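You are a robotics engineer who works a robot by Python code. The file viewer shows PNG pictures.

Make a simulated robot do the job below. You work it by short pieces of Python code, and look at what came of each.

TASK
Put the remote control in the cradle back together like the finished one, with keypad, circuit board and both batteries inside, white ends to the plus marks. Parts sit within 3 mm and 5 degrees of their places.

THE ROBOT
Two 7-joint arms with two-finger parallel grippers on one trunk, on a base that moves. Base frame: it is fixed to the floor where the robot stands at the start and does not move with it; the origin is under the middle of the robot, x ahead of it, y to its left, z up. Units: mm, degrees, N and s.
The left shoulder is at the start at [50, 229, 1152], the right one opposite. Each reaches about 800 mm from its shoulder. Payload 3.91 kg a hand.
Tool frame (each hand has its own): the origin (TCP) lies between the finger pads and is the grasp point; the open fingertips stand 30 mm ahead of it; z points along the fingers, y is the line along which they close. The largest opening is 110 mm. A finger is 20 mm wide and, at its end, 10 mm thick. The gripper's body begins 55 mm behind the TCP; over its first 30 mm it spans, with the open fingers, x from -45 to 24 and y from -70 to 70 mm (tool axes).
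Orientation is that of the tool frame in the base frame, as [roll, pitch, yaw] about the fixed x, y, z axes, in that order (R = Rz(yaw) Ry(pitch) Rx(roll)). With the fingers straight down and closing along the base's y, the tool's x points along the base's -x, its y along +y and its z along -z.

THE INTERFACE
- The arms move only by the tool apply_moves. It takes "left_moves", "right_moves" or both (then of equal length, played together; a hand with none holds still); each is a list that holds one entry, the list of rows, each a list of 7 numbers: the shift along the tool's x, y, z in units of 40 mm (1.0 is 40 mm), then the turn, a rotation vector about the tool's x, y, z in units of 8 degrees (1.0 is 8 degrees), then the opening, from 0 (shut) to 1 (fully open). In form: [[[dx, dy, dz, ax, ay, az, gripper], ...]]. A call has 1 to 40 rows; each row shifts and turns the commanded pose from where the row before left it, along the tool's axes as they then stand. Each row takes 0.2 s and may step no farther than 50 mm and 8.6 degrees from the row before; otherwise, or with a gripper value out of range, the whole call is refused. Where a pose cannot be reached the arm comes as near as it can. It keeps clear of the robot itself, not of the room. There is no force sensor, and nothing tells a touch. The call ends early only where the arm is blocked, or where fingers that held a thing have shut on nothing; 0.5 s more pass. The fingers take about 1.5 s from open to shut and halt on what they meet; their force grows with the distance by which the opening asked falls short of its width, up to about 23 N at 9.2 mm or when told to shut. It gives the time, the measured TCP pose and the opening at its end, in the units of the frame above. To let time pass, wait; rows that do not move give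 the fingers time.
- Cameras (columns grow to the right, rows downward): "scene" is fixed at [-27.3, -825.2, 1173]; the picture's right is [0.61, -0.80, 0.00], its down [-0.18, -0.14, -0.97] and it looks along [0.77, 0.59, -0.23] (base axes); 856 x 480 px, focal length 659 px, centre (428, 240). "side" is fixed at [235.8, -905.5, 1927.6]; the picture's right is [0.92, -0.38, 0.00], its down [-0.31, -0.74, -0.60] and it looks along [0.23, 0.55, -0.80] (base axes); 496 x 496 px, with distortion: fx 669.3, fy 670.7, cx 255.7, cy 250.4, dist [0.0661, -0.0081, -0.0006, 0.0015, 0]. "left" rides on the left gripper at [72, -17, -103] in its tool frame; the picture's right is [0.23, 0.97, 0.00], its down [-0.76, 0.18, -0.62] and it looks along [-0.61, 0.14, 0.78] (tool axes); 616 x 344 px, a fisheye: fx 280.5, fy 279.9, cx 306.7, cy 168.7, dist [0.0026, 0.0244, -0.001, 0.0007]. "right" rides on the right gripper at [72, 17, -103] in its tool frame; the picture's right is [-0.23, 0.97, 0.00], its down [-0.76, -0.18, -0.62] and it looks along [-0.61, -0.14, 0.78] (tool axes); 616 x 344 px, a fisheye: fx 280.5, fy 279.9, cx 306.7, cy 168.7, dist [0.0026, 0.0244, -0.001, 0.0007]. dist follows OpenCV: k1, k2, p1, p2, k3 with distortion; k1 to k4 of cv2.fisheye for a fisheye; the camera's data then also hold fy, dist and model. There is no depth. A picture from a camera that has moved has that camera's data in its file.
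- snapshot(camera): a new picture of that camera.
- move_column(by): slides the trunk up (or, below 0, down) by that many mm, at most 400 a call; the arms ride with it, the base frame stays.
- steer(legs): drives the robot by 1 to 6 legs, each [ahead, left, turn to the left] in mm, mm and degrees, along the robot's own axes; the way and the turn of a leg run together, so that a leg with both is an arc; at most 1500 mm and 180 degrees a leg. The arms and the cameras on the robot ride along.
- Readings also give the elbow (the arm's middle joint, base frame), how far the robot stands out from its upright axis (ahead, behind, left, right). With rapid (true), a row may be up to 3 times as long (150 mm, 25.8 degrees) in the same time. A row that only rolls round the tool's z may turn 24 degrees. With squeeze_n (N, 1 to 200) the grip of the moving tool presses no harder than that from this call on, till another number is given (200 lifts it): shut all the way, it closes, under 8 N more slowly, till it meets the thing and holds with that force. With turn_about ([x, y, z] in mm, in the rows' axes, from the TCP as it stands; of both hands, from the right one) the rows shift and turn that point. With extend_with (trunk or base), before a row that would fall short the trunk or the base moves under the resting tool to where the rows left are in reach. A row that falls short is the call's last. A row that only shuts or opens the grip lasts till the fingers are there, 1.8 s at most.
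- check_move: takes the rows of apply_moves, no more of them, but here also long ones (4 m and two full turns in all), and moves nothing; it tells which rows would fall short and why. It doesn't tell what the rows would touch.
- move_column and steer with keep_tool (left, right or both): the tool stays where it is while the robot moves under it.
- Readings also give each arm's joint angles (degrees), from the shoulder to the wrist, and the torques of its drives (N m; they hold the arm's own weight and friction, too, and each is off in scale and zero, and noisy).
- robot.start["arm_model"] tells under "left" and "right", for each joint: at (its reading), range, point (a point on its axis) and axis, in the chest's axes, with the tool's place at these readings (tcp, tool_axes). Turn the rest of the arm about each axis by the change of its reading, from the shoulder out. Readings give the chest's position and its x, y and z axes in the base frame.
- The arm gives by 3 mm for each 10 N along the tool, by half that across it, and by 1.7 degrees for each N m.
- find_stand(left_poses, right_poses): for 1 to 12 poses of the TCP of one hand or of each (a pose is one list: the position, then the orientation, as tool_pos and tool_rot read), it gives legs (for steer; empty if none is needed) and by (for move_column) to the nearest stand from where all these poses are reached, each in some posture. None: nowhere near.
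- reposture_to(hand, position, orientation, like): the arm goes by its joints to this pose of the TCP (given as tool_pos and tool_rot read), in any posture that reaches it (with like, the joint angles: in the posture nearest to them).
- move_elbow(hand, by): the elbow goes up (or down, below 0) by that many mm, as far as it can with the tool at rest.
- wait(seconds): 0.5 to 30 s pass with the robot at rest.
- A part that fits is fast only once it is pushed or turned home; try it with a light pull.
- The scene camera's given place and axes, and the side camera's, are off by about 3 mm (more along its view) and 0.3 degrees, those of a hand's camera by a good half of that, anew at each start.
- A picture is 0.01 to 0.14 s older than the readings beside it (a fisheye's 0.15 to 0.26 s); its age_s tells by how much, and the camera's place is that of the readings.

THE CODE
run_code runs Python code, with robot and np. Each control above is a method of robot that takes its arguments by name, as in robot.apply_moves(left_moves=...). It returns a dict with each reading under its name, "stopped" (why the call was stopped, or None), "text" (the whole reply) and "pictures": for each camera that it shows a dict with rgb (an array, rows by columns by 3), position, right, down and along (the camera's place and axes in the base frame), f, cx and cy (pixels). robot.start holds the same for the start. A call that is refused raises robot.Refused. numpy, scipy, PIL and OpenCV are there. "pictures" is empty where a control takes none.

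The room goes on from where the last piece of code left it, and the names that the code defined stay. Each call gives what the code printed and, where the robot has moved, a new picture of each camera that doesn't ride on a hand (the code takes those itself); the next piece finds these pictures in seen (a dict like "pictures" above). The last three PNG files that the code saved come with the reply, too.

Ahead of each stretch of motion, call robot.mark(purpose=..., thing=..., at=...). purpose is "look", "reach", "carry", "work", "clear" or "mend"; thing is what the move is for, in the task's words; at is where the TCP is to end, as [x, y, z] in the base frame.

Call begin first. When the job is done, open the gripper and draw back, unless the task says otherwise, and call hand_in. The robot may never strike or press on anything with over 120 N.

Request:
begin()

```text
The code runs in /workdir/runs/start0.
time: 0.0
left_tool_pos: [416.1, -24.3, 1096.9]
left_tool_rot: [-180.0, 0.0, -180.0]
left_grip_width: 110.0
left_joint angles: [101.6, 9.6, -79.3, 88.5, -78.7, 102.7, -98.8]
left_joint torques: [13.18, 0.45, 5.69, -0.47, 0.03, -0.03, 0.0]
left_elbow: [354.1, 261.6, 1217.8]
right_tool_pos: [357.3, -321.1, 1113.0]
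right_tool_rot: [180.0, 0.1, 179.9]
right_grip_width: 110.1
right_joint angles: [94.7, 70.7, -65.1, 116.7, -74.3, 115.2, -130.1]
right_joint torques: [8.57, -0.55, 7.1, 0.54, 0.03, -0.04, -0.12]
right_elbow: [167.8, -514.7, 1170.7]
trunk travel left (down, up): [-372.0, 131.0]
robot x, y, heading: [-1.9, 3.7, 0.2]
stands out: [461.0, 295.0, 320.0, 583.0]
chest position: [-0.1, 0.4, 1152.1]
chest axes: [[1.0, 0.0, 0.0], [0.0, 1.0, 0.0], [0.0, 0.0, 1.0]]
at 0 s; pictures: scene, side
```

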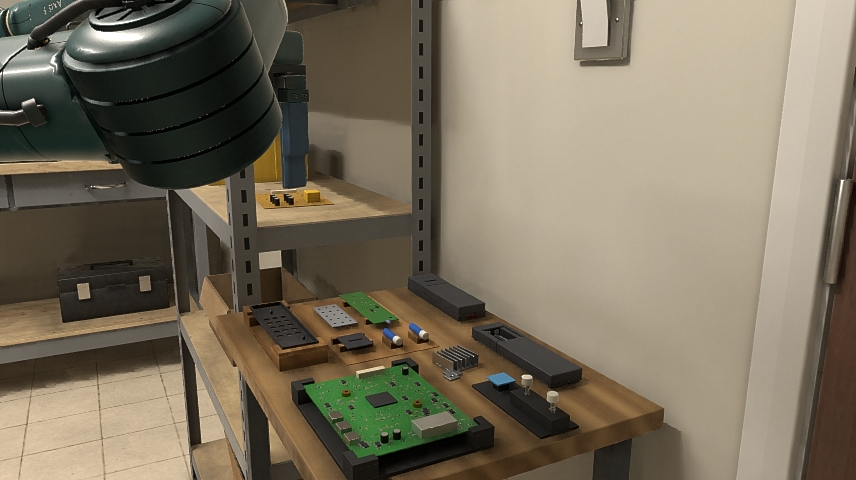

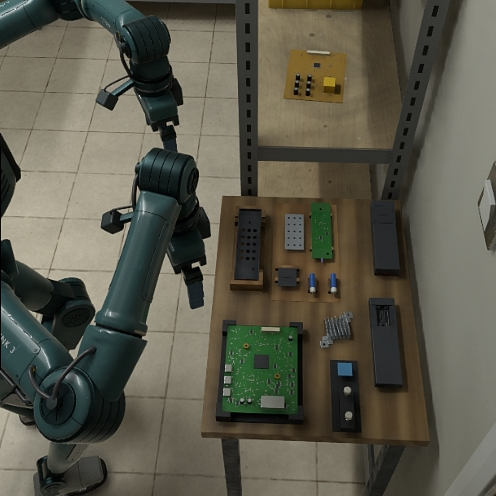

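```python
from PIL import Image
import cv2
print(robot.start.keys())
print(robot.start['arm_model'])
P={}
for c in ['scene','side','left','right']:
    r=robot.snapshot(camera=c)
    p=r['pictures'][c]; P[c]=p
    print(c,{k:v for k,v in p.items() if k!='rgb'})
def crop(p,box,s,name):
    im=Image.fromarray(p['rgb'] if isinstance(p,dict) else p).crop(box)
    im=im.resize((int(im.width*s),int(im.height*s)),Image.BICUBIC); im.save(name)
crop(P['scene'],(220,250,620,450),4,'a.png')
crop(P['side'],(200,180,440,450),5,'b.png')
Image.fromarray(np.vstack([P['left']['rgb'],P['right']['rgb']])).resize((1232,1376),Image.BICUBIC).save('c.png')
```

```text
dict_keys(['stopped', 'text', 'time', 'left_tool_pos', 'left_tool_rot', 'left_grip_width', 'left_joint angles', 'left_joint torques', 'left_elbow', 'right_tool_pos', 'right_tool_rot', 'right_grip_width', 'right_joint angles', 'right_joint torques', 'right_elbow', 'trunk travel left (down, up)', 'robot x, y, heading', 'stands out', 'chest position', 'chest axes', 'pictures', 'arm_model'])
{'left': {'at': [101.59, 9.56, -79.32, 88.45, -78.65, 102.68, -98.76], 'range': [[-66.0, 170.0], [-23.0, 147.0], [-147.0, 147.0], [2.0, 144.0], [-164.0, 164.0], [-115.0, 115.0], [-172.0, 172.0]], 'point': [[50.0, 164.6, 0.0], [50.0, 229.0, 0.0], [139.8, 244.4, 18.4], [351.9, 261.1, 65.7], [385.4, 172.4, 90.6], [415.8, -24.3, 135.4], [415.8, -24.3, 80.4]], 'axis': [[0.0, -1.0, 0.0], [-0.2009, 0.0, 0.9796], [-0.966, -0.166, -0.1981], [0.2275, -0.1828, -0.9565], [-0.1486, 0.9642, -0.2196], [0.9883, 0.1524, 0.0003], [-0.0003, 0.0001, 1.0]], 'slides': [False, False, False, False, False, False, False], 'tcp': [415.8, -24.4, -54.6], 'tool_axes': [[-1.0, -0.0001, -0.0003], [-0.0001, 1.0, -0.0001], [0.0003, -0.0001, -1.0]]}, 'right': {'at': [94.73, 70.69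, -65.12, 116.7, -74.29, 115.16, -130.06], 'range': [[-66.0, 170.0], [-23.0, 147.0], [-147.0, 147.0], [2.0, 144.0], [-164.0, 164.0], [-115.0, 115.0], [-172.0, 172.0]], 'point': [[50.0, -164.6, 0.0], [50.0, -229.0, 0.0], [80.7, -316.8, 2.5], [168.6, -515.6, 18.3], [237.8, -463.3, 64.0], [356.7, -322.1, 150.8], [356.7, -322.1, 95.8]], 'axis': [[0.0, -1.0, 0.0], [0.0825, 0.0, -0.9966], [0.3296, -0.9437, 0.0273], [-0.4706, -0.1392, 0.8713], [0.5831, 0.6921, 0.4254], [-0.7649, 0.6441, 0.0006], [-0.0003, 0.0006, -1.0]], 'slides': [False, False, False, False, False, False, False], 'tcp': [356.7, -322.0, -39.2], 'tool_axes': [[-1.0, 0.0006, 0.0003], [0.0006, 1.0, 0.0006], [-0.0003, 0.0006, -1.0]]}}
scene {'position': array([ -27.3, -825.2, 1173. ]), 'right': array([ 0.6055, -0.7959,  0.    ]), 'down': array([-0.1848, -0.1406, -0.9727]), 'along': array([ 0.7741,  0.5889, -0.2322]), 'f': 659.4, 'cx': 428.0, 'cy': 240.0, 'age_s': 0.088}
side {'position': array([ 235.8, -905.5, 1927.6]), 'right': array([ 0.9238, -0.3829,  0.    ]), 'down': array([-0.3061, -0.7386, -0.6007]), 'along': array([ 0.23  ,  0.5549, -0.7995]), 'f': 669.3, 'cx': 255.7, 'cy': 250.4, 'fy': 670.7, 'dist': array([ 0.0661, -0.0081, -0.0006,  0.0015,  0.    ]), 'model': 'radial', 'age_s': 0.1}
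left {'position': array([ 344.1,  -40.9, 1200.4]), 'right': array([-2.261e-01,  9.741e-01, -7.000e-04]), 'down': array([0.7623, 0.1774, 0.6225]), 'along': array([ 0.6065,  0.1402, -0.7826]), 'f': 280.5, 'cx': 306.7, 'cy': 168.7, 'fy': 279.9, 'dist': array([ 0.0026,  0.0244, -0.001 ,  0.0007]), 'model': 'fisheye', 'age_s': 0.221}
right {'position': array([ 283.9, -305.1, 1215.5]), 'right': array([0.2276, 0.9738, 0.0016]), 'down': array([ 0.7622, -0.1791,  0.6221]), 'along': array([ 0.606 , -0.1403, -0.7829]), 'f': 280.5, 'cx': 306.7, 'cy': 168.7, 'fy': 279.9, 'dist': array([ 0.0026,  0.0244, -0.001 ,  0.0007]), 'model': 'fisheye', 'age_s': 0.255}
at 0 s; pictures: a.png, b.png, c.png
```

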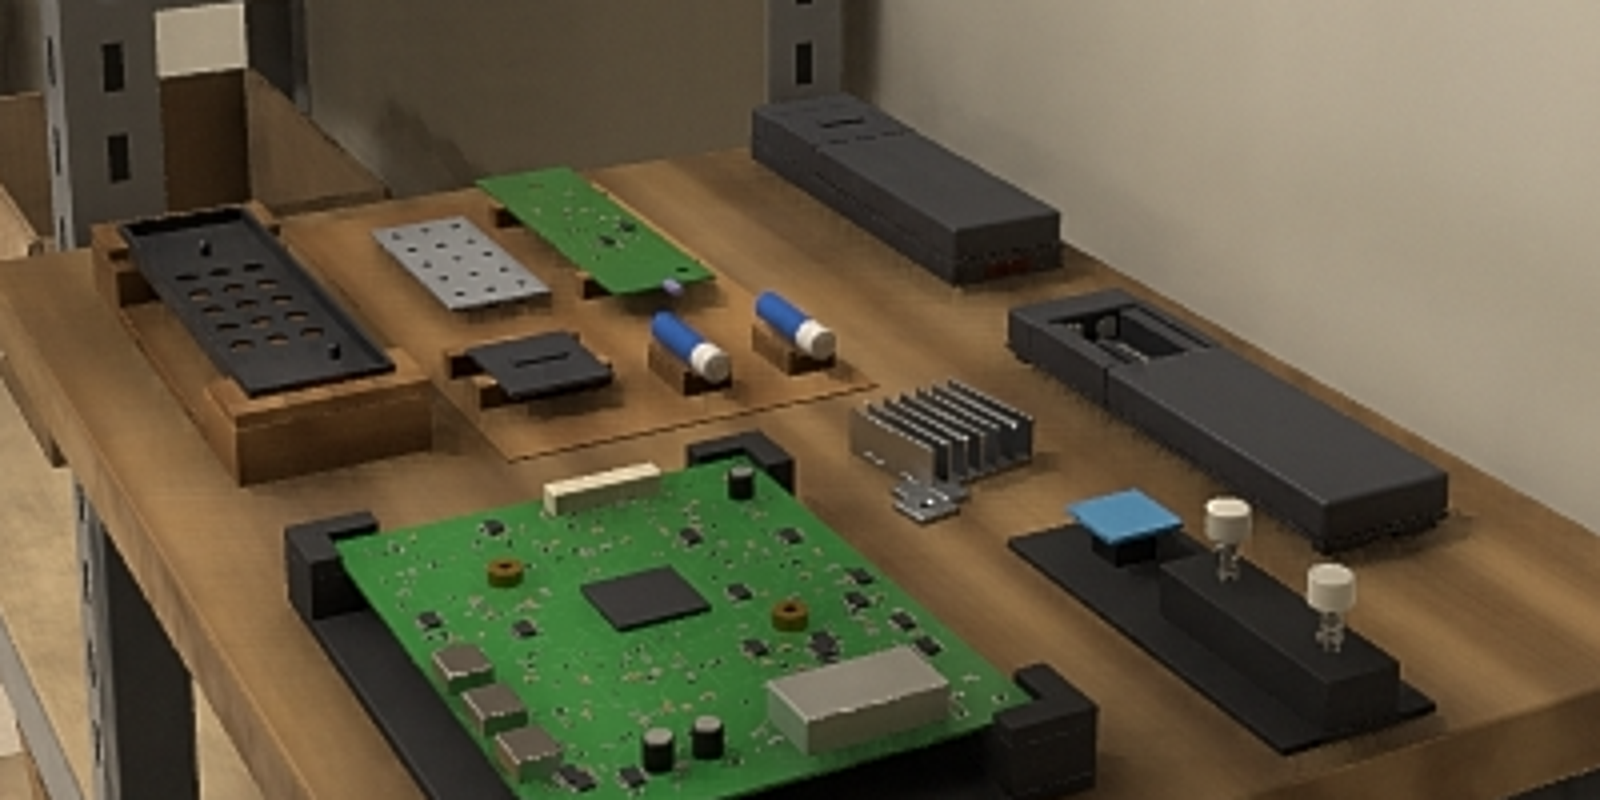

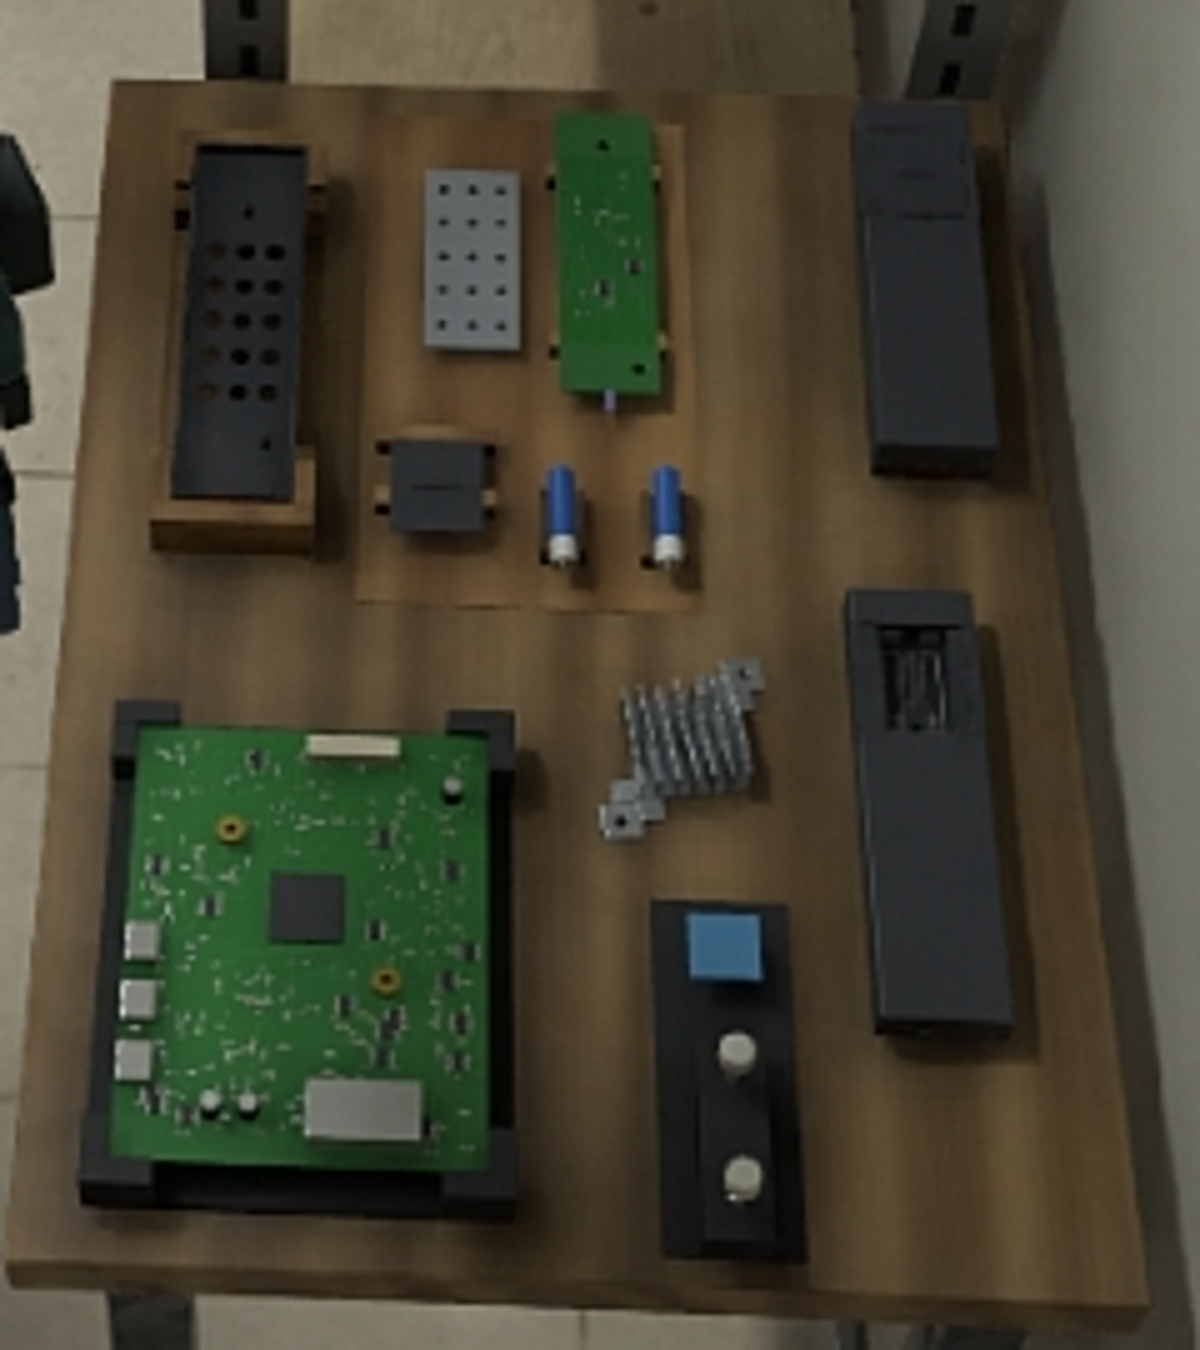

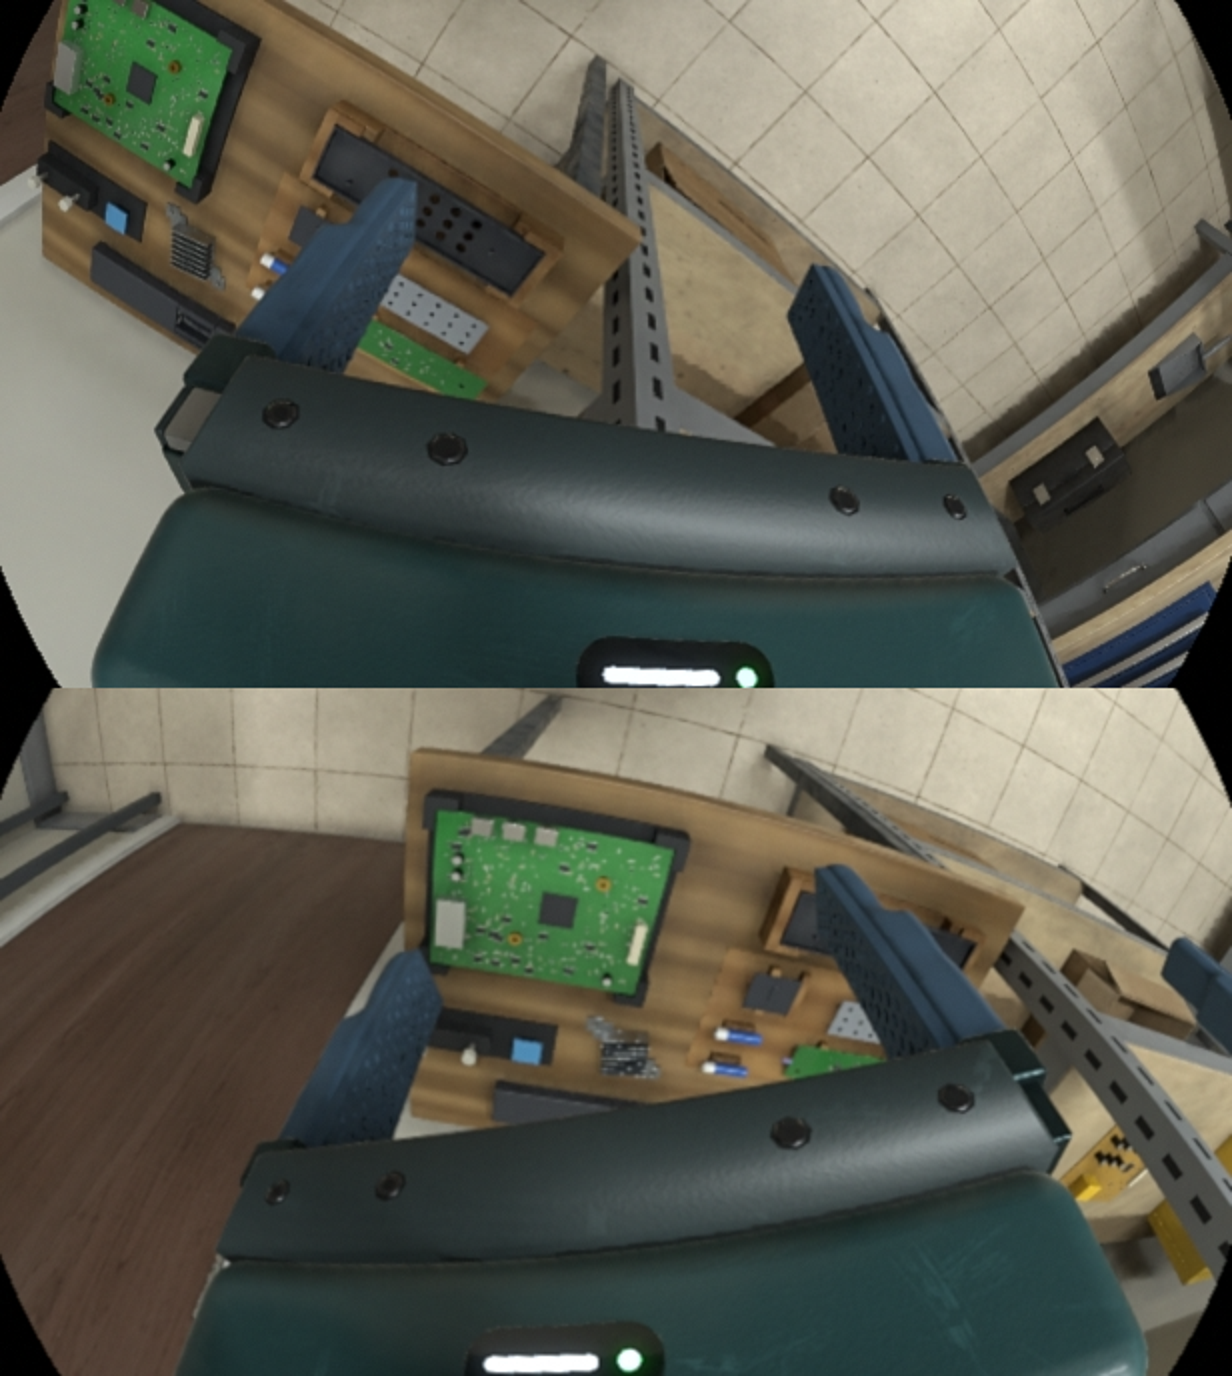

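```python
from scipy.spatial.transform import Rotation as Rot
from scipy.optimize import least_squares
def camR(p):
    R=np.array([p['right'],p['down'],p['along']],float)
    u,s,vt=np.linalg.svd(R); return u@vt
def K(p): return np.array([[p['f'],0,p['cx']],[0,p.get('fy',p['f']),p['cy']],[0,0,1.]])
def proj(p,X):
    X=np.atleast_2d(np.array(X,float)); Xc=(X-p['position'])@camR(p).T
    x=Xc[:,0]/Xc[:,2]; y=Xc[:,1]/Xc[:,2]
    m=p.get('model')
    if m=='fisheye':
        r=np.hypot(Xc[:,0],Xc[:,1]); th=np.arctan2(r,Xc[:,2]); k=p['dist']
        td=th*(1+k[0]*th**2+k[1]*th**4+k[2]*th**6+k[3]*th**8)
        x=Xc[:,0]/np.maximum(r,1e-9)*td; y=Xc[:,1]/np.maximum(r,1e-9)*td
    elif m=='radial':
        k1,k2,p1,p2,k3=p['dist']; r2=x*x+y*y; c=1+k1*r2+k2*r2**2+k3*r2**3
        x,y=x*c+2*p1*x*y+p2*(r2+2*x*x), y*c+p1*(r2+2*y*y)+2*p2*x*y
    return np.stack([p['f']*x+p['cx'],p.get('fy',p['f'])*y+p['cy']],1)
def ray(p,uv):
    uv=np.array(uv,float).reshape(1,1,2); m=p.get('model')
    if m=='fisheye':
        xd=(uv[0,0,0]-p['cx'])/p['f']; yd=(uv[0,0,1]-p['cy'])/p['fy']; td=np.hypot(xd,yd); th=td; k=p['dist']
        for i in range(30):
            th=th-(th*(1+k[0]*th**2+k[1]*th**4+k[2]*th**6+k[3]*th**8)-td)/(1+3*k[0]*th**2+5*k[1]*th**4+7*k[2]*th**6+9*k[3]*th**8)
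        d=np.array([xd/max(td,1e-9)*np.sin(th),yd/max(td,1e-9)*np.sin(th),np.cos(th)])
    else:
        xy=cv2.undistortPoints(uv,K(p),np.array(p['dist']) if m=='radial' else None)[0,0]; d=np.array([xy[0],xy[1],1])
    d=camR(p).T@d; return d/np.linalg.norm(d)
def atz(p,uv,z):
    d=ray(p,uv); return p['position']+d*(z-p['position'][2])/d[2]
def tri(obs):
    A=np.zeros((3,3)); b=np.zeros(3)
    for p,uv in obs:
        d=ray(p,uv); M=np.eye(3)-np.outer(d,d); A+=M; b+=M@p['position']
    X=np.linalg.solve(A,b)
    return X,[np.round(proj(p,X)[0]-uv,1) for p,uv in obs]
np.set_printoptions(precision=2,suppress=True,linewidth=160)
def A_(u,v): return (220+(u+.5)/4-.5,250+(v+.5)/4-.5)
def B_(u,v): return (200+(u+.5)/5-.5,180+(v+.5)/5-.5)
pts={'kp_fl':((374,232),(426,171)),'kp_fr':((465,217),(519,172)),'kp_nl':((452,308),(425,345)),'kp_nr':((551,291),(520,347)),
'pcb_fl':((476,181),(556,114)),'pcb_fr':((566,167),(650,115)),'pcb_nl':((618,293),(561,390)),'pcb_nr':((716,276),(660,392)),
'sh_fl':((119,225),(196,146)),'sh_fr':((243,208),(307,147)),'sh_nl':((247,390),(171,495)),'sh_nr':((394,366),(292,498)),
'back_fl':((1008,311),(848,591)),'back_fr':((1120,289),(968,593)),'back_nl':((1326,506),(876,1017)),'back_nr':((1447,474),(1011,1020)),
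'fin_fl':((752,106),(857,103)),'fin_fr':((846,93),(968,105)),'fin_nl':((957,231),(874,446)),'fin_nr':((1060,211),(996,448)),
'mat_nl':((510,461),(356,601)),'mat_nr':((877,385),(702,610)),
'cov_fl':((466,350),(392,440)),'cov_fr':((567,332),(485,441)),'cov_nl':((510,392),(390,530)),'cov_nr':((612,372),(483,531)),
'b1':((713,366),(563,553)),'b2':((820,344),(669,553))}
W={}
for k,(a,b) in pts.items():
    X,e=tri([(P['scene'],A_(*a)),(P['side'],B_(*b))]); W[k]=X; print(k,X,e)
```

```text
kp_fl [649.03 -78.32 827.37] [array([-2. , -0.5]), array([1.3, 0.8])]
kp_fr [685.54 -93.   826.55] [array([-1.6, -0.4]), array([1. , 0.7])]
kp_nl [ 610.63 -161.72  826.17] [array([-1.5, -0.4]), array([0.9, 0.6])]
kp_nr [ 646.5  -177.38  825.65] [array([-1.5, -0.4]), array([0.9, 0.6])]
pcb_fl [712.38 -72.69 830.74] [array([-1.6, -0.4]), array([1.1, 0.7])]
pcb_fr [749.71 -88.66 830.4 ] [array([-1.6, -0.5]), array([1.1, 0.7])]
pcb_nl [ 650.94 -206.79  830.27] [array([-1.6, -0.5]), array([1. , 0.7])]
pcb_nr [ 687.79 -222.81  829.68] [array([-1.6, -0.5]), array([1. , 0.7])]
sh_fl [556.48 -42.5  847.88] [array([-1.2, -0.3]), array([0.7, 0.4])]
sh_fr [600.27 -60.39 846.55] [array([-1.4, -0.4]), array([0.9, 0.5])]
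sh_nl [ 481.17 -203.82  847.33] [array([-0.8, -0.2]), array([0.4, 0.2])]
sh_nr [ 525.02 -223.29  846.26] [array([-1.3, -0.3]), array([0.7, 0.5])]
back_fl [ 709.2  -339.84  836.34] [array([-1.5, -0.5]), array([0.9, 0.8])]
back_fr [ 751.33 -359.38  836.79] [array([-2.1, -0.7]), array([1.3, 1.1])]
back_nl [ 632.78 -502.16  836.52] [array([-2.5, -0.9]), array([1.2, 1.3])]
back_nr [ 676.14 -520.83  836.14] [array([-2.4, -0.8]), array([1.2, 1.3])]
fin_fl [ 826.41 -128.12  846.16] [array([-1.4, -0.4]), array([1. , 0.7])]
fin_fr [ 869.74 -146.66  845.26] [array([-1.4, -0.4]), array([1. , 0.7])]
fin_nl [ 747.7  -289.63  845.28] [array([-2.3, -0.7]), array([1.4, 1.2])]
fin_nr [ 791.35 -308.16  845.01] [array([-1.9, -0.6]), array([1.2, 1. ])]
mat_nl [ 536.89 -261.82  819.46] [array([-1.9, -0.5]), array([1.1, 0.7])]
mat_nr [ 660.2  -317.6   819.13] [array([-2. , -0.6]), array([1.2, 1. ])]
cov_fl [ 577.38 -202.75  830.23] [array([-1.4, -0.4]), array([0.8, 0.5])]
cov_fr [ 612.03 -217.59  829.71] [array([-1.6, -0.5]), array([1. , 0.7])]
cov_nl [ 558.86 -242.24  830.72] [array([-1.2, -0.3]), array([0.7, 0.5])]
cov_nr [ 592.67 -256.89  830.54] [array([-1.4, -0.4]), array([0.8, 0.6])]
b1 [ 617.74 -279.25  830.43] [array([-2.1, -0.6]), array([1.2, 0.9])]
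b2 [ 656.17 -295.38  830.28] [array([-2.2, -0.7]), array([1.3, 1.1])]
at 0 s; pictures: none, as the robot has not moved
```

```python
for k,b in {'t_fl':(111,80),'t_fr':(1003,100),'t_nl':(8,1263),'t_nr':(1148,1305)}.items(): print(k,atz(P['side'],B_(*b),817))
# posts: shelf beam corners
print('post1',tri([(P['scene'],(256,228)),(P['side'],(258,148))]))
print('post2',tri([(P['scene'],(412,214)),(P['side'],(390,150))]))
ang=np.radians(-24.7)
U=np.array([np.cos(ang),np.sin(ang),0]);V=np.array([-np.sin(ang),np.cos(ang),0]);Z=np.array([0,0,1.])
O=np.array([540.7,-132.5,0])
def T(X): X=np.array(X)-O; return np.array([X@U,X@V,X[...,2]]).T
def Wd(u,v,z): return O+u*U+v*V+z*Z
for k in W: print(k,T(W[k]))
for k,b in {'t_fl':(111,80),'t_fr':(1003,100),'t_nl':(8,1263),'t_nr':(1148,1305)}.items(): print(k,T(atz(P['side'],B_(*b),817)))
print('robot',T([0,0,0]))
print(T(tri([(P['scene'],(256,228)),(P['side'],(258,148))])[0]))
yawA=180+65.3-360; yawB=yawA+180
poses=[[648,-128,850,180,0,yawA],[700,-148,852,180,0,yawA],[700,-148,930,180,0,yawA],[541,-132,870,180,0,yawA],[692,-430,855,180,0,yawA],[692,-430,930,180,0,yawA],[585,-230,855,180,0,yawA],[665,-275,855,180,0,yawA],[626,-260,855,180,0,yawB]]
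print(robot.find_stand(left_poses=poses))
print(robot.find_stand(right_poses=poses))
crop(P['scene'],(400,265,500,330),12,'a.png')
crop(P['scene'],(465,315,590,395),10,'b.png')
crop(P['scene'],(235,285,440,380),8,'c.png')
```

```text
t_fl [543.94  33.65 817.  ]
t_fr [ 900.85 -127.56  817.  ]
t_nl [ 319.43 -458.91  817.  ]
t_nr [ 672.77 -619.63  817.  ]
post1 (array([623.59,  15.7 , 947.71]), [array([-0.6, -0.2]), array([0.4, 0.2])])
post2 (array([873.65, -97.42, 946.01]), [array([-2.9, -0.9]), array([2.2, 1.5])])
kp_fl [ 75.78  94.49 827.37]
kp_fr [115.09  96.41 826.55]
kp_nl [ 75.74   2.68 826.17]
kp_nr [114.87   3.44 825.65]
pcb_fl [130.98 126.08 830.74]
pcb_fr [171.57 127.17 830.4 ]
pcb_nl [131.2  -21.42 830.27]
pcb_nr [171.37 -20.58 829.68]
sh_fl [-23.28  88.36 847.88]
sh_fr [ 23.99  90.4  846.55]
sh_nl [-24.28 -89.67 847.33]
sh_nr [ 23.69 -89.03 846.26]
back_fl [ 239.72 -117.96  836.34]
back_fr [ 286.16 -118.1   836.79]
back_nl [ 238.12 -297.37  836.52]
back_nr [ 285.32 -296.21  836.14]
fin_fl [257.74 123.37 846.16]
fin_fr [304.86 124.63 845.26]
fin_nl [253.72 -56.26 845.28]
fin_nr [301.12 -54.85 845.01]
mat_nl [  50.58 -119.08  819.46]
mat_nr [ 185.92 -118.23  819.13]
cov_fl [ 62.68 -48.49 830.23]
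cov_fr [100.36 -47.5  829.71]
cov_nl [ 62.36 -92.12 830.72]
cov_nr [ 99.2  -91.29 830.54]
b1 [ 131.31 -101.13  830.43]
b2 [172.97 -99.73 830.28]
t_fl [-66.48 152.31 817.  ]
t_fr [325.13 154.98 817.  ]
t_nl [ -64.63 -389.01  817.  ]
t_nr [ 323.54 -387.37  817.  ]
robot [-546.6  -105.56    0.  ]
[ 13.38 169.27 947.71]
{'stopped': None, 'text': 'legs: [[75.0, -225.0, 0.0], [0.0, 0.0, -60.0]]\nby: 0.0', 'legs': [[75.0, -225.0, 0.0], [0.0, 0.0, -60.0]], 'by': 0.0, 'pictures': {}}
{'stopped': None, 'text': 'legs: [[225.0, 0.0, 0.0]]\nby: 0.0', 'legs': [[225.0, 0.0, 0.0]], 'by': 0.0, 'pictures': {}}
at 0 s; pictures: scene, side, a.png, b.png, c.png
```

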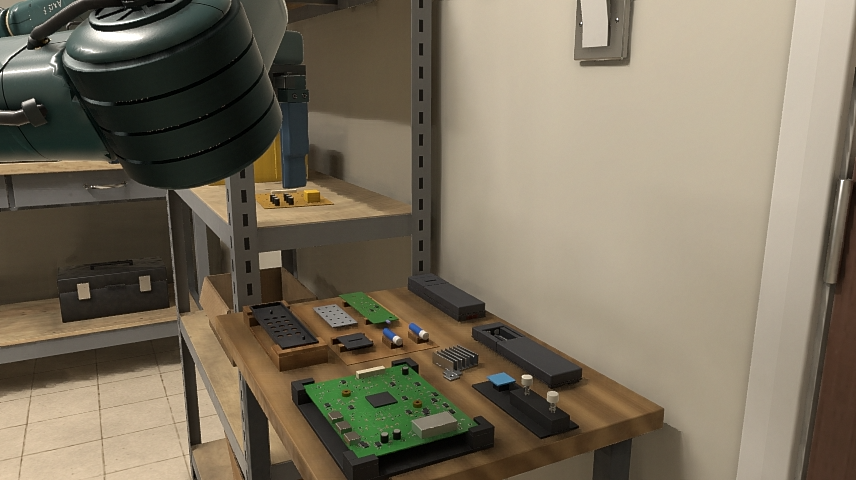

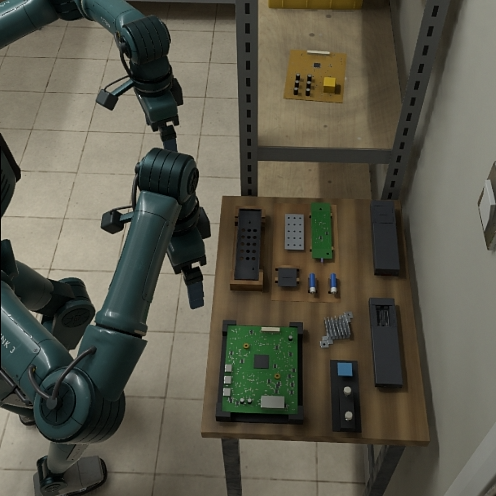

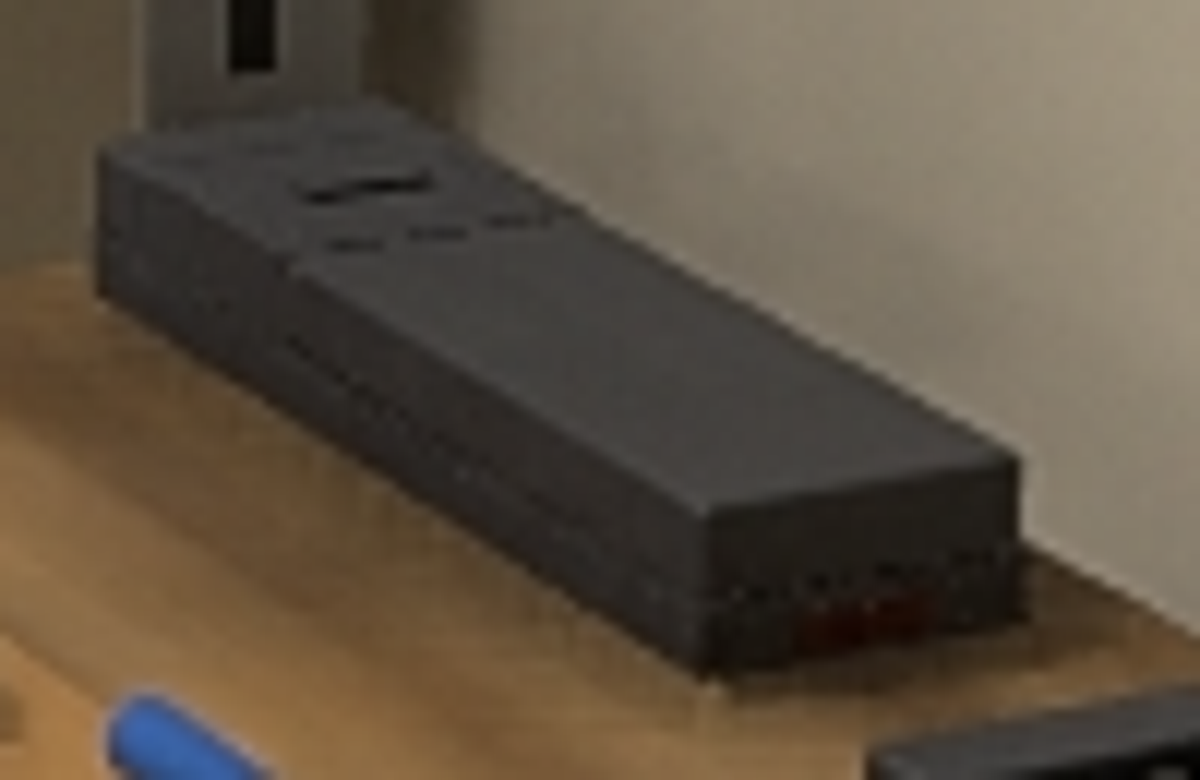

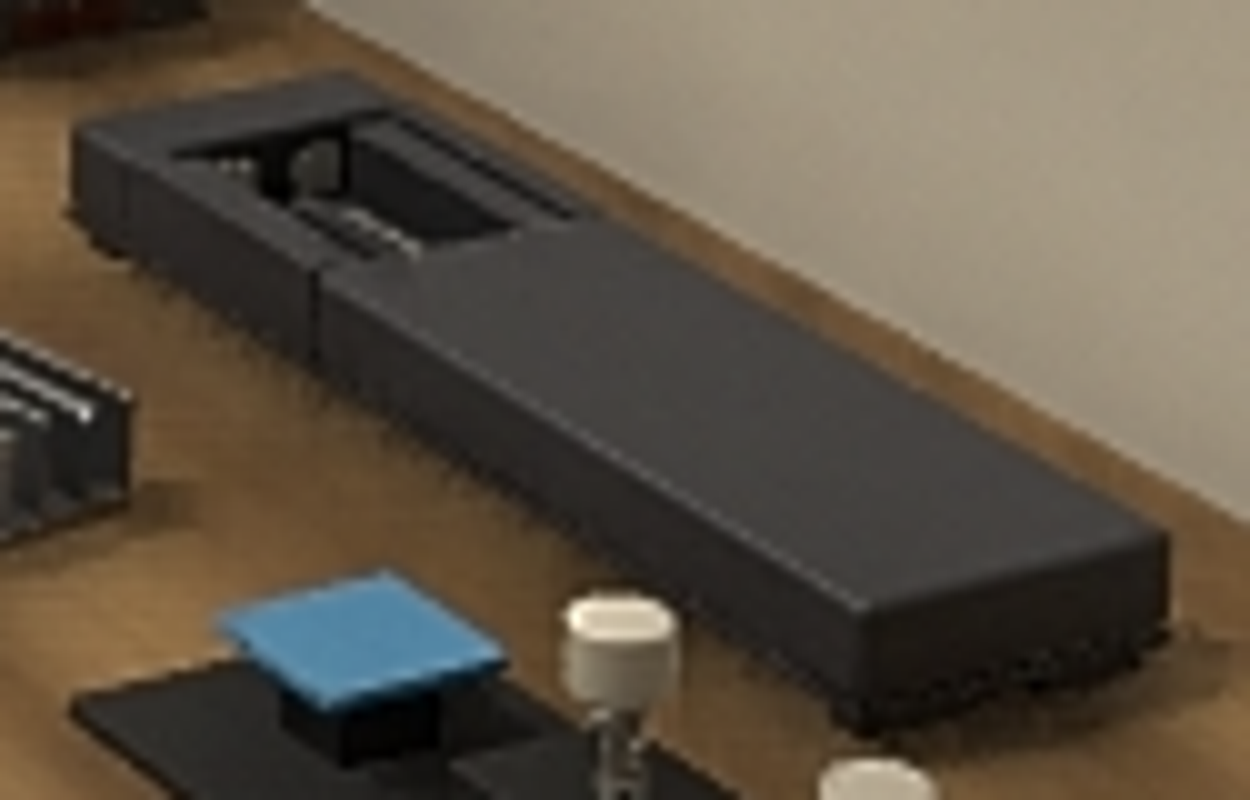

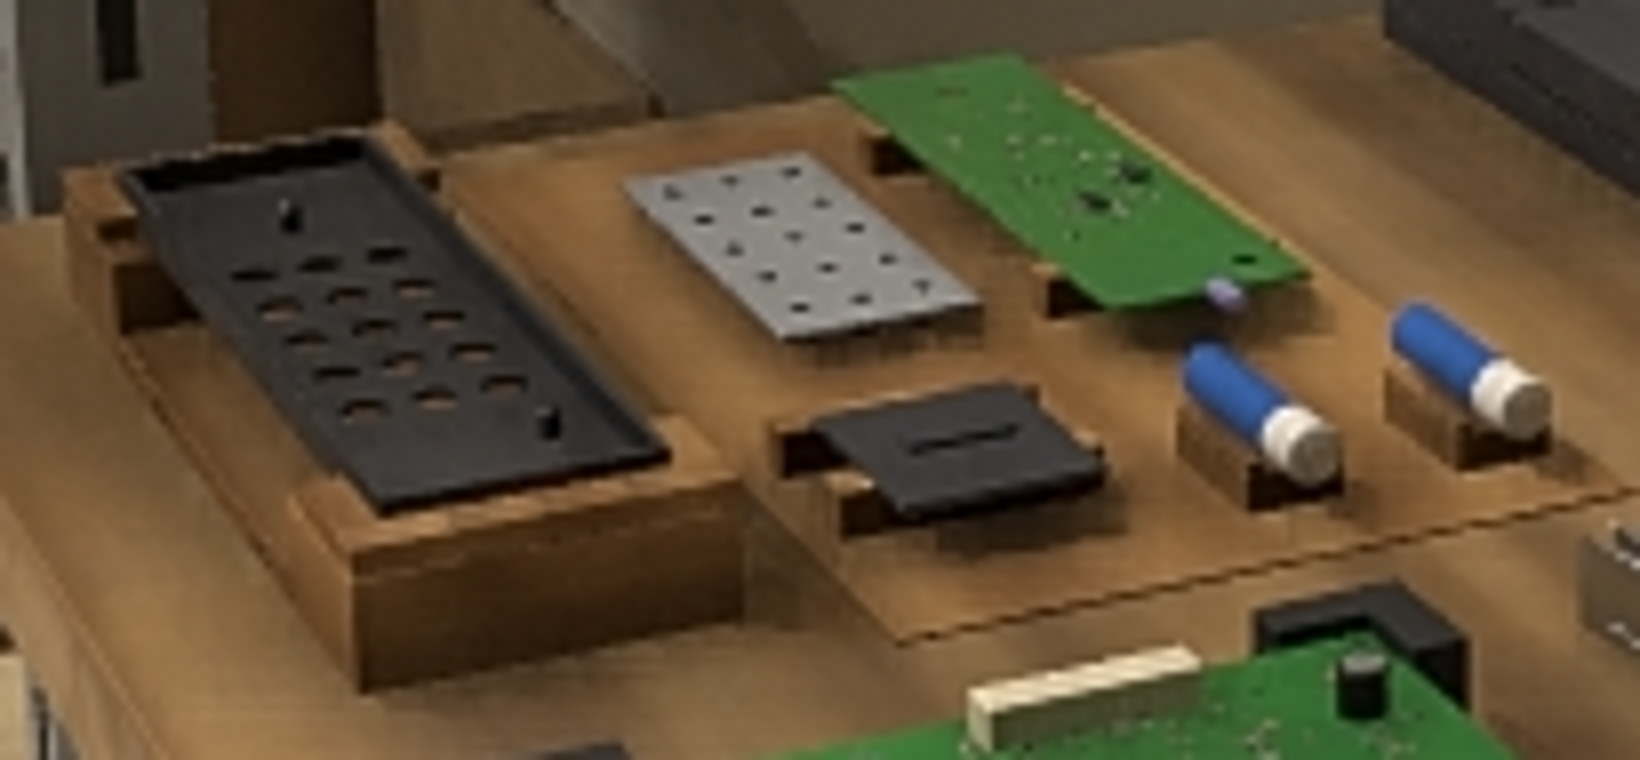

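```python
def C_(u,v): return (235+(u+.5)/8-.5,285+(v+.5)/8-.5)
pts2={'pinF_top':((290,204),(251,204)),'pinF_bot':((290,228),(250,215)),'pinN_top':((548,408),(266,436)),'pinN_bot':((548,436),(266,447)),
'h00':((255,274),(217,252)),'h02':((386,255),(276,252)),'h40':((363,409),(207,392)),'h42':((503,385),(269,393)),
'pcbhF':((950,92),(602,146)),'pcbhN':((1243,259),(638,369)),'k00':((672,190),(443,189)),'k02':((790,173),(501,190)),'k40':((798,307),(442,324)),'k42':((922,287),(501,326))}
for k,(a,b) in pts2.items():
    X,e=tri([(P['scene'],C_(*a)),(P['side'],B_(*b))]); W[k]=X; print(k,T(X),e)
print(atz(P['right'],(78,56),0),atz(P['right'],(30,56),0),atz(P['right'],(90,66),0),atz(P['right'],(40,0),0),atz(P['right'],(200,0),0))
crop(P['side'],(0,0,260,330),4,'a.png')
crop(P['scene'],(240,20,340,200),6,'b.png')
crop(P['side'],(360,290,410,340),20,'c.png')
```

```text
pinF_top [  1.21  58.81 846.41] [array([-1.1, -0.3]), array([0.7, 0.4])]
pinF_bot [  0.61  56.2  842.57] [array([-0.9, -0.2]), array([0.6, 0.3])]
pinN_top [ 12.55 -59.48 845.74] [array([-1.5, -0.4]), array([0.9, 0.5])]
pinN_bot [ 12.2  -61.45 841.41] [array([-1.1, -0.3]), array([0.7, 0.4])]
h00 [-11.75  35.65 842.55] [array([-1.3, -0.3]), array([0.8, 0.4])]
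h02 [ 12.68  37.44 841.42] [array([-1.3, -0.3]), array([0.8, 0.4])]
h40 [-12.21 -35.86 841.87] [array([-1.4, -0.4]), array([0.8, 0.5])]
h42 [ 12.51 -34.83 841.21] [array([-1.2, -0.3]), array([0.7, 0.4])]
pcbhF [150.35 108.81 830.66] [array([-1.5, -0.4]), array([1. , 0.6])]
pcbhN [162.5   -9.45 830.2 ] [array([-1.4, -0.4]), array([0.9, 0.7])]
k00 [ 82.38  84.91 827.86] [array([-1.4, -0.4]), array([0.9, 0.6])]
k02 [107.14  85.86 827.08] [array([-1.4, -0.4]), array([0.9, 0.6])]
k40 [ 82.44  13.18 827.17] [array([-1.4, -0.4]), array([0.9, 0.5])]
k42 [106.88  13.23 826.84] [array([-1.4, -0.4]), array([0.9, 0.6])]
[  210.94 -1521.12     0.  ] [   44.91 -1892.53     0.  ] [  292.66 -1473.23     0.  ] [ -173.3  -1607.75     0.  ] [ 235.56 -753.69    0.  ]
at 0 s; pictures: a.png, b.png, c.png
```

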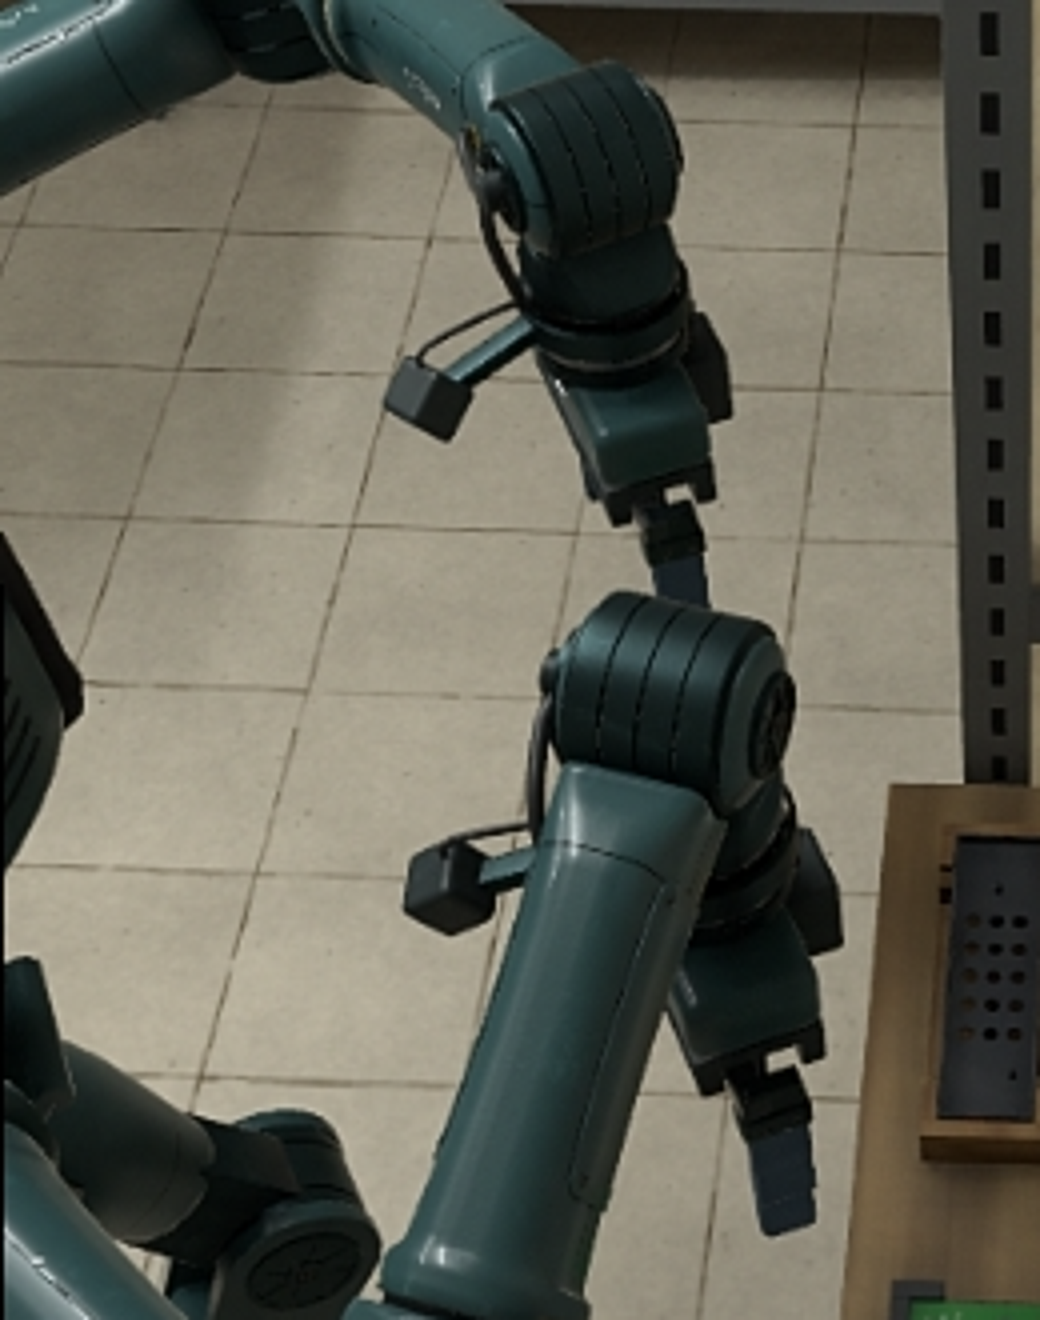

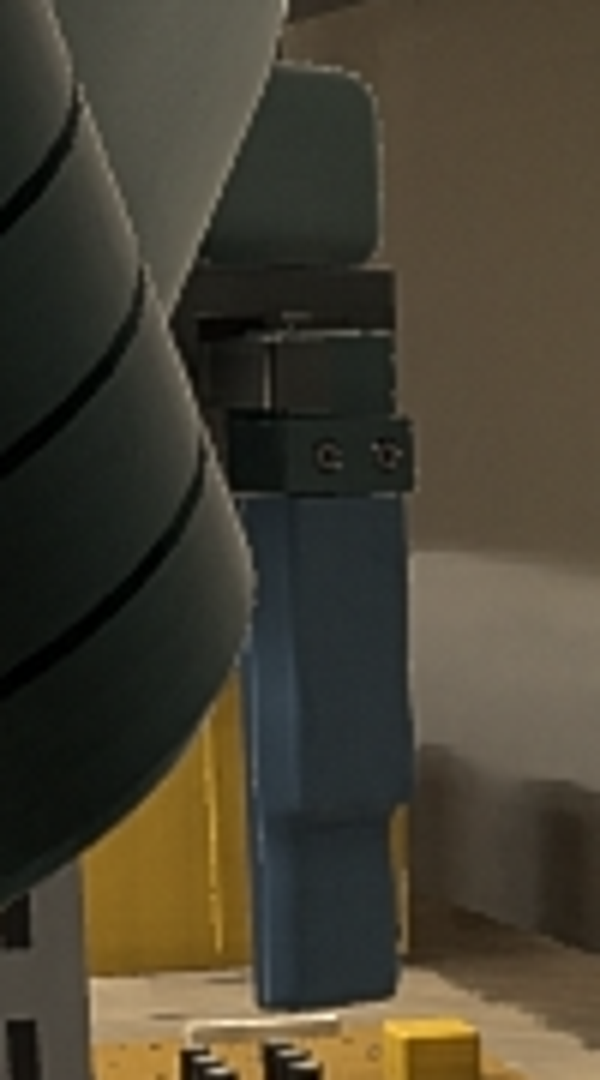

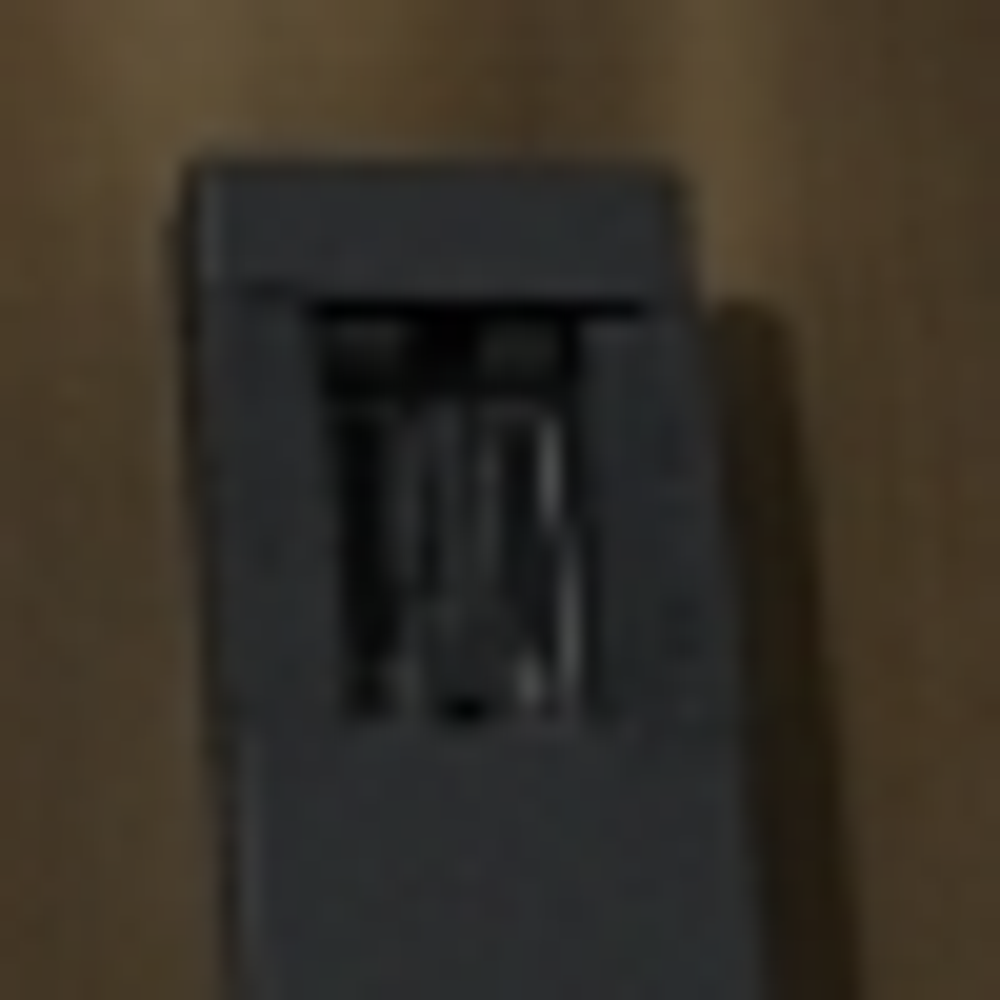

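```python
th=np.radians(-51); M=np.array([[np.sin(th),-(1-np.cos(th))],[1-np.cos(th),np.sin(th)]])/th
al=np.linalg.solve(M,[22,-240]); print(al)
robot.mark(purpose='reach',thing='keypad',at=[265,-578,1097])
r=robot.steer(legs=[[float(al[0]),float(al[1]),-51]])
print(r['text']); last=r
```

```text
[ 127.34 -214.15]
time: 3.0
left_tool_pos: [261.8, -579.3, 1097.5]
left_tool_rot: [180.0, 0.0, 128.7]
left_grip_width: 110.0
left_joint angles: [101.6, 9.6, -79.3, 88.5, -78.7, 102.7, -98.8]
left_joint torques: [12.89, 0.67, 5.64, -0.57, 0.02, -0.03, 0.03]
left_elbow: [445.1, -351.3, 1220.2]
right_tool_pos: [-7.6, -718.7, 1112.8]
right_tool_rot: [179.9, 0.0, 128.6]
right_grip_width: 110.1
right_joint angles: [94.7, 70.7, -65.1, 116.7, -74.3, 115.2, -130.1]
right_joint torques: [8.73, -0.7, 7.24, 0.41, 0.03, -0.09, -0.13]
right_elbow: [-274.3, -691.9, 1170.6]
trunk travel left (down, up): [-372.0, 131.0]
robot x, y, heading: [20.0, -241.8, -51.3]
stands out: [461.0, 295.0, 320.0, 583.0]
chest position: [20.6, -239.5, 1151.1]
chest axes: [[0.6257, -0.7801, 0.0], [0.7801, 0.6257, 0.0002], [-0.0002, -0.0001, 1.0]]
at 3 s; pictures: scene, side
```

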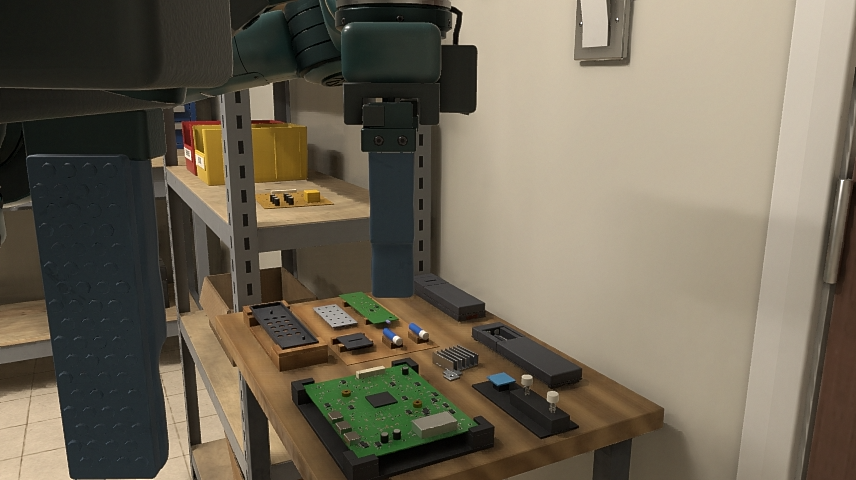

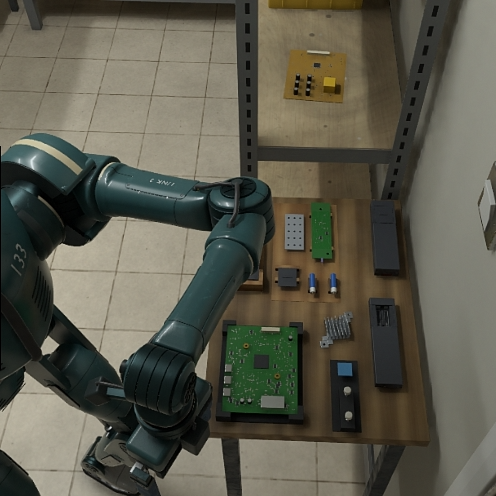

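```python
from scipy.spatial.transform import Slerp
from scipy.interpolate import CubicSpline
def Rm(rot): return Rot.from_euler('xyz',rot,degrees=True).as_matrix()
def Ryaw(y): return Rm([180,0,y])
YA=245.3
LOG=[]
def snap(tag,cams=('left',)):
    out={}
    for c in cams:
        p=robot.snapshot(camera=c)['pictures'][c]; out[c]=p
    e=dict(tag=tag,pos=np.array(last['left_tool_pos']),R=Rm(last['left_tool_rot']),w=last['left_grip_width'],cpos=cmd['p'].copy(),cR=cmd['R'].copy(),**out); LOG.append(e); S[tag]=e
    return e
S={}
cmd=dict(p=np.array(last['left_tool_pos'],float),R=Rm(last['left_tool_rot']),g=110.)
def rows_from(poses):
    p,R=cmd['p'],cmd['R']; rows=[]
    for q,Q,g in poses:
        d=R.T@(q-p)/40; a=Rot.from_matrix(R.T@Q).as_rotvec(degrees=True)/8
        rows.append([float(x) for x in (*d,*a,min(1,max(0,g/110)))]); p,R=q,Q
    return rows
def bez(ctrl,n=400):
    t=np.linspace(0,1,n)[:,None]; c=[np.array(x,float)[None]*np.ones_like(t) for x in ctrl]
    while len(c)>1: c=[a*(1-t)+b*t for a,b in zip(c[:-1],c[1:])]
    return c[0]
def path(ctrl,R1=None,g1=None,n=10,turn=None,rwin=(0,1),gwin=(0,1),ease=0.7):
    pts=bez([cmd['p']]+list(ctrl)); s=np.r_[0,np.cumsum(np.linalg.norm(np.diff(pts,axis=0),axis=1))]+np.linspace(0,1e-6,len(pts)); s/=s[-1]
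    R0=cmd['R']; R1=R0 if R1 is None else R1; g1=cmd['g'] if g1 is None else g1
    tz=0 if turn is None else turn
    rv=Rot.from_matrix((Rot.from_euler('z',tz,degrees=True).as_matrix()@R0).T@R1).as_rotvec()
    out=[]
    for i in range(1,n+1):
        t=i/n; e=(1-ease)*t+ease*(1-np.cos(np.pi*t))/2
        q=np.array([np.interp(e,s,pts[:,k]) for k in range(3)])
        a=np.clip((t-rwin[0])/(rwin[1]-rwin[0]),0,1); b=np.clip((t-gwin[0])/(gwin[1]-gwin[0]),0,1)
        Q=Rot.from_euler('z',tz*a,degrees=True).as_matrix()@R0@Rot.from_rotvec(rv*a).as_matrix()
        out.append((q,Q,cmd['g']+(g1-cmd['g'])*b))
    return out
HIST=[]
def show():
    p=np.array(last['left_tool_pos'])
    print('t',last['time'],'stopped',last['stopped'],'| T meas',T(p),'cmd',T(cmd['p']),'rot',last['left_tool_rot'],'w',last['left_grip_width'])
    print('  j',last['left_joint angles'],'tq',last['left_joint torques'],'elbow',T(last['left_elbow']),'chest',last['chest position'])
def run(poses,**kw):
    global last
    r=robot.apply_moves(left_moves=[rows_from(poses)],**kw); last=r
    cmd['p'],cmd['R'],cmd['g']=poses[-1][0].copy(),poses[-1][1].copy(),poses[-1][2]
    HIST.append((cmd['p'].copy(),cmd['R'].copy(),{k:v for k,v in r.items() if k!='pictures'}))
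    show()
    if r['stopped']: print(r['text'])
    return r
def big(p,name,s=2.5,box=None,gam=1.0):
    im=p['rgb'] if isinstance(p,dict) else p
    if gam!=1: im=(255*(im/255.)**gam).astype(np.uint8)
    crop(im,box or (0,0,im.shape[1],im.shape[0]),s,name)
snap('s0',('left','scene','side'))
ps=path([Wd(45,-40,965)],Ryaw(YA),47,n=16)
print(robot.check_move(left_moves=[rows_from(ps)])['text'])
test=ps[-1:]+[(Wd(*x),Ryaw(YA),47) for x in [(95,49,852),(0,0,878),(151,53,855),(0,0,900),(262,-207,920),(262,-207,855),(0,0,900),(0,50,890),(131,-80,860)]]
print(robot.check_move(left_moves=[rows_from(test)])['text'])
```

```text
every row is in reach
every row is in reach
at 3 s; pictures: scene, side
```

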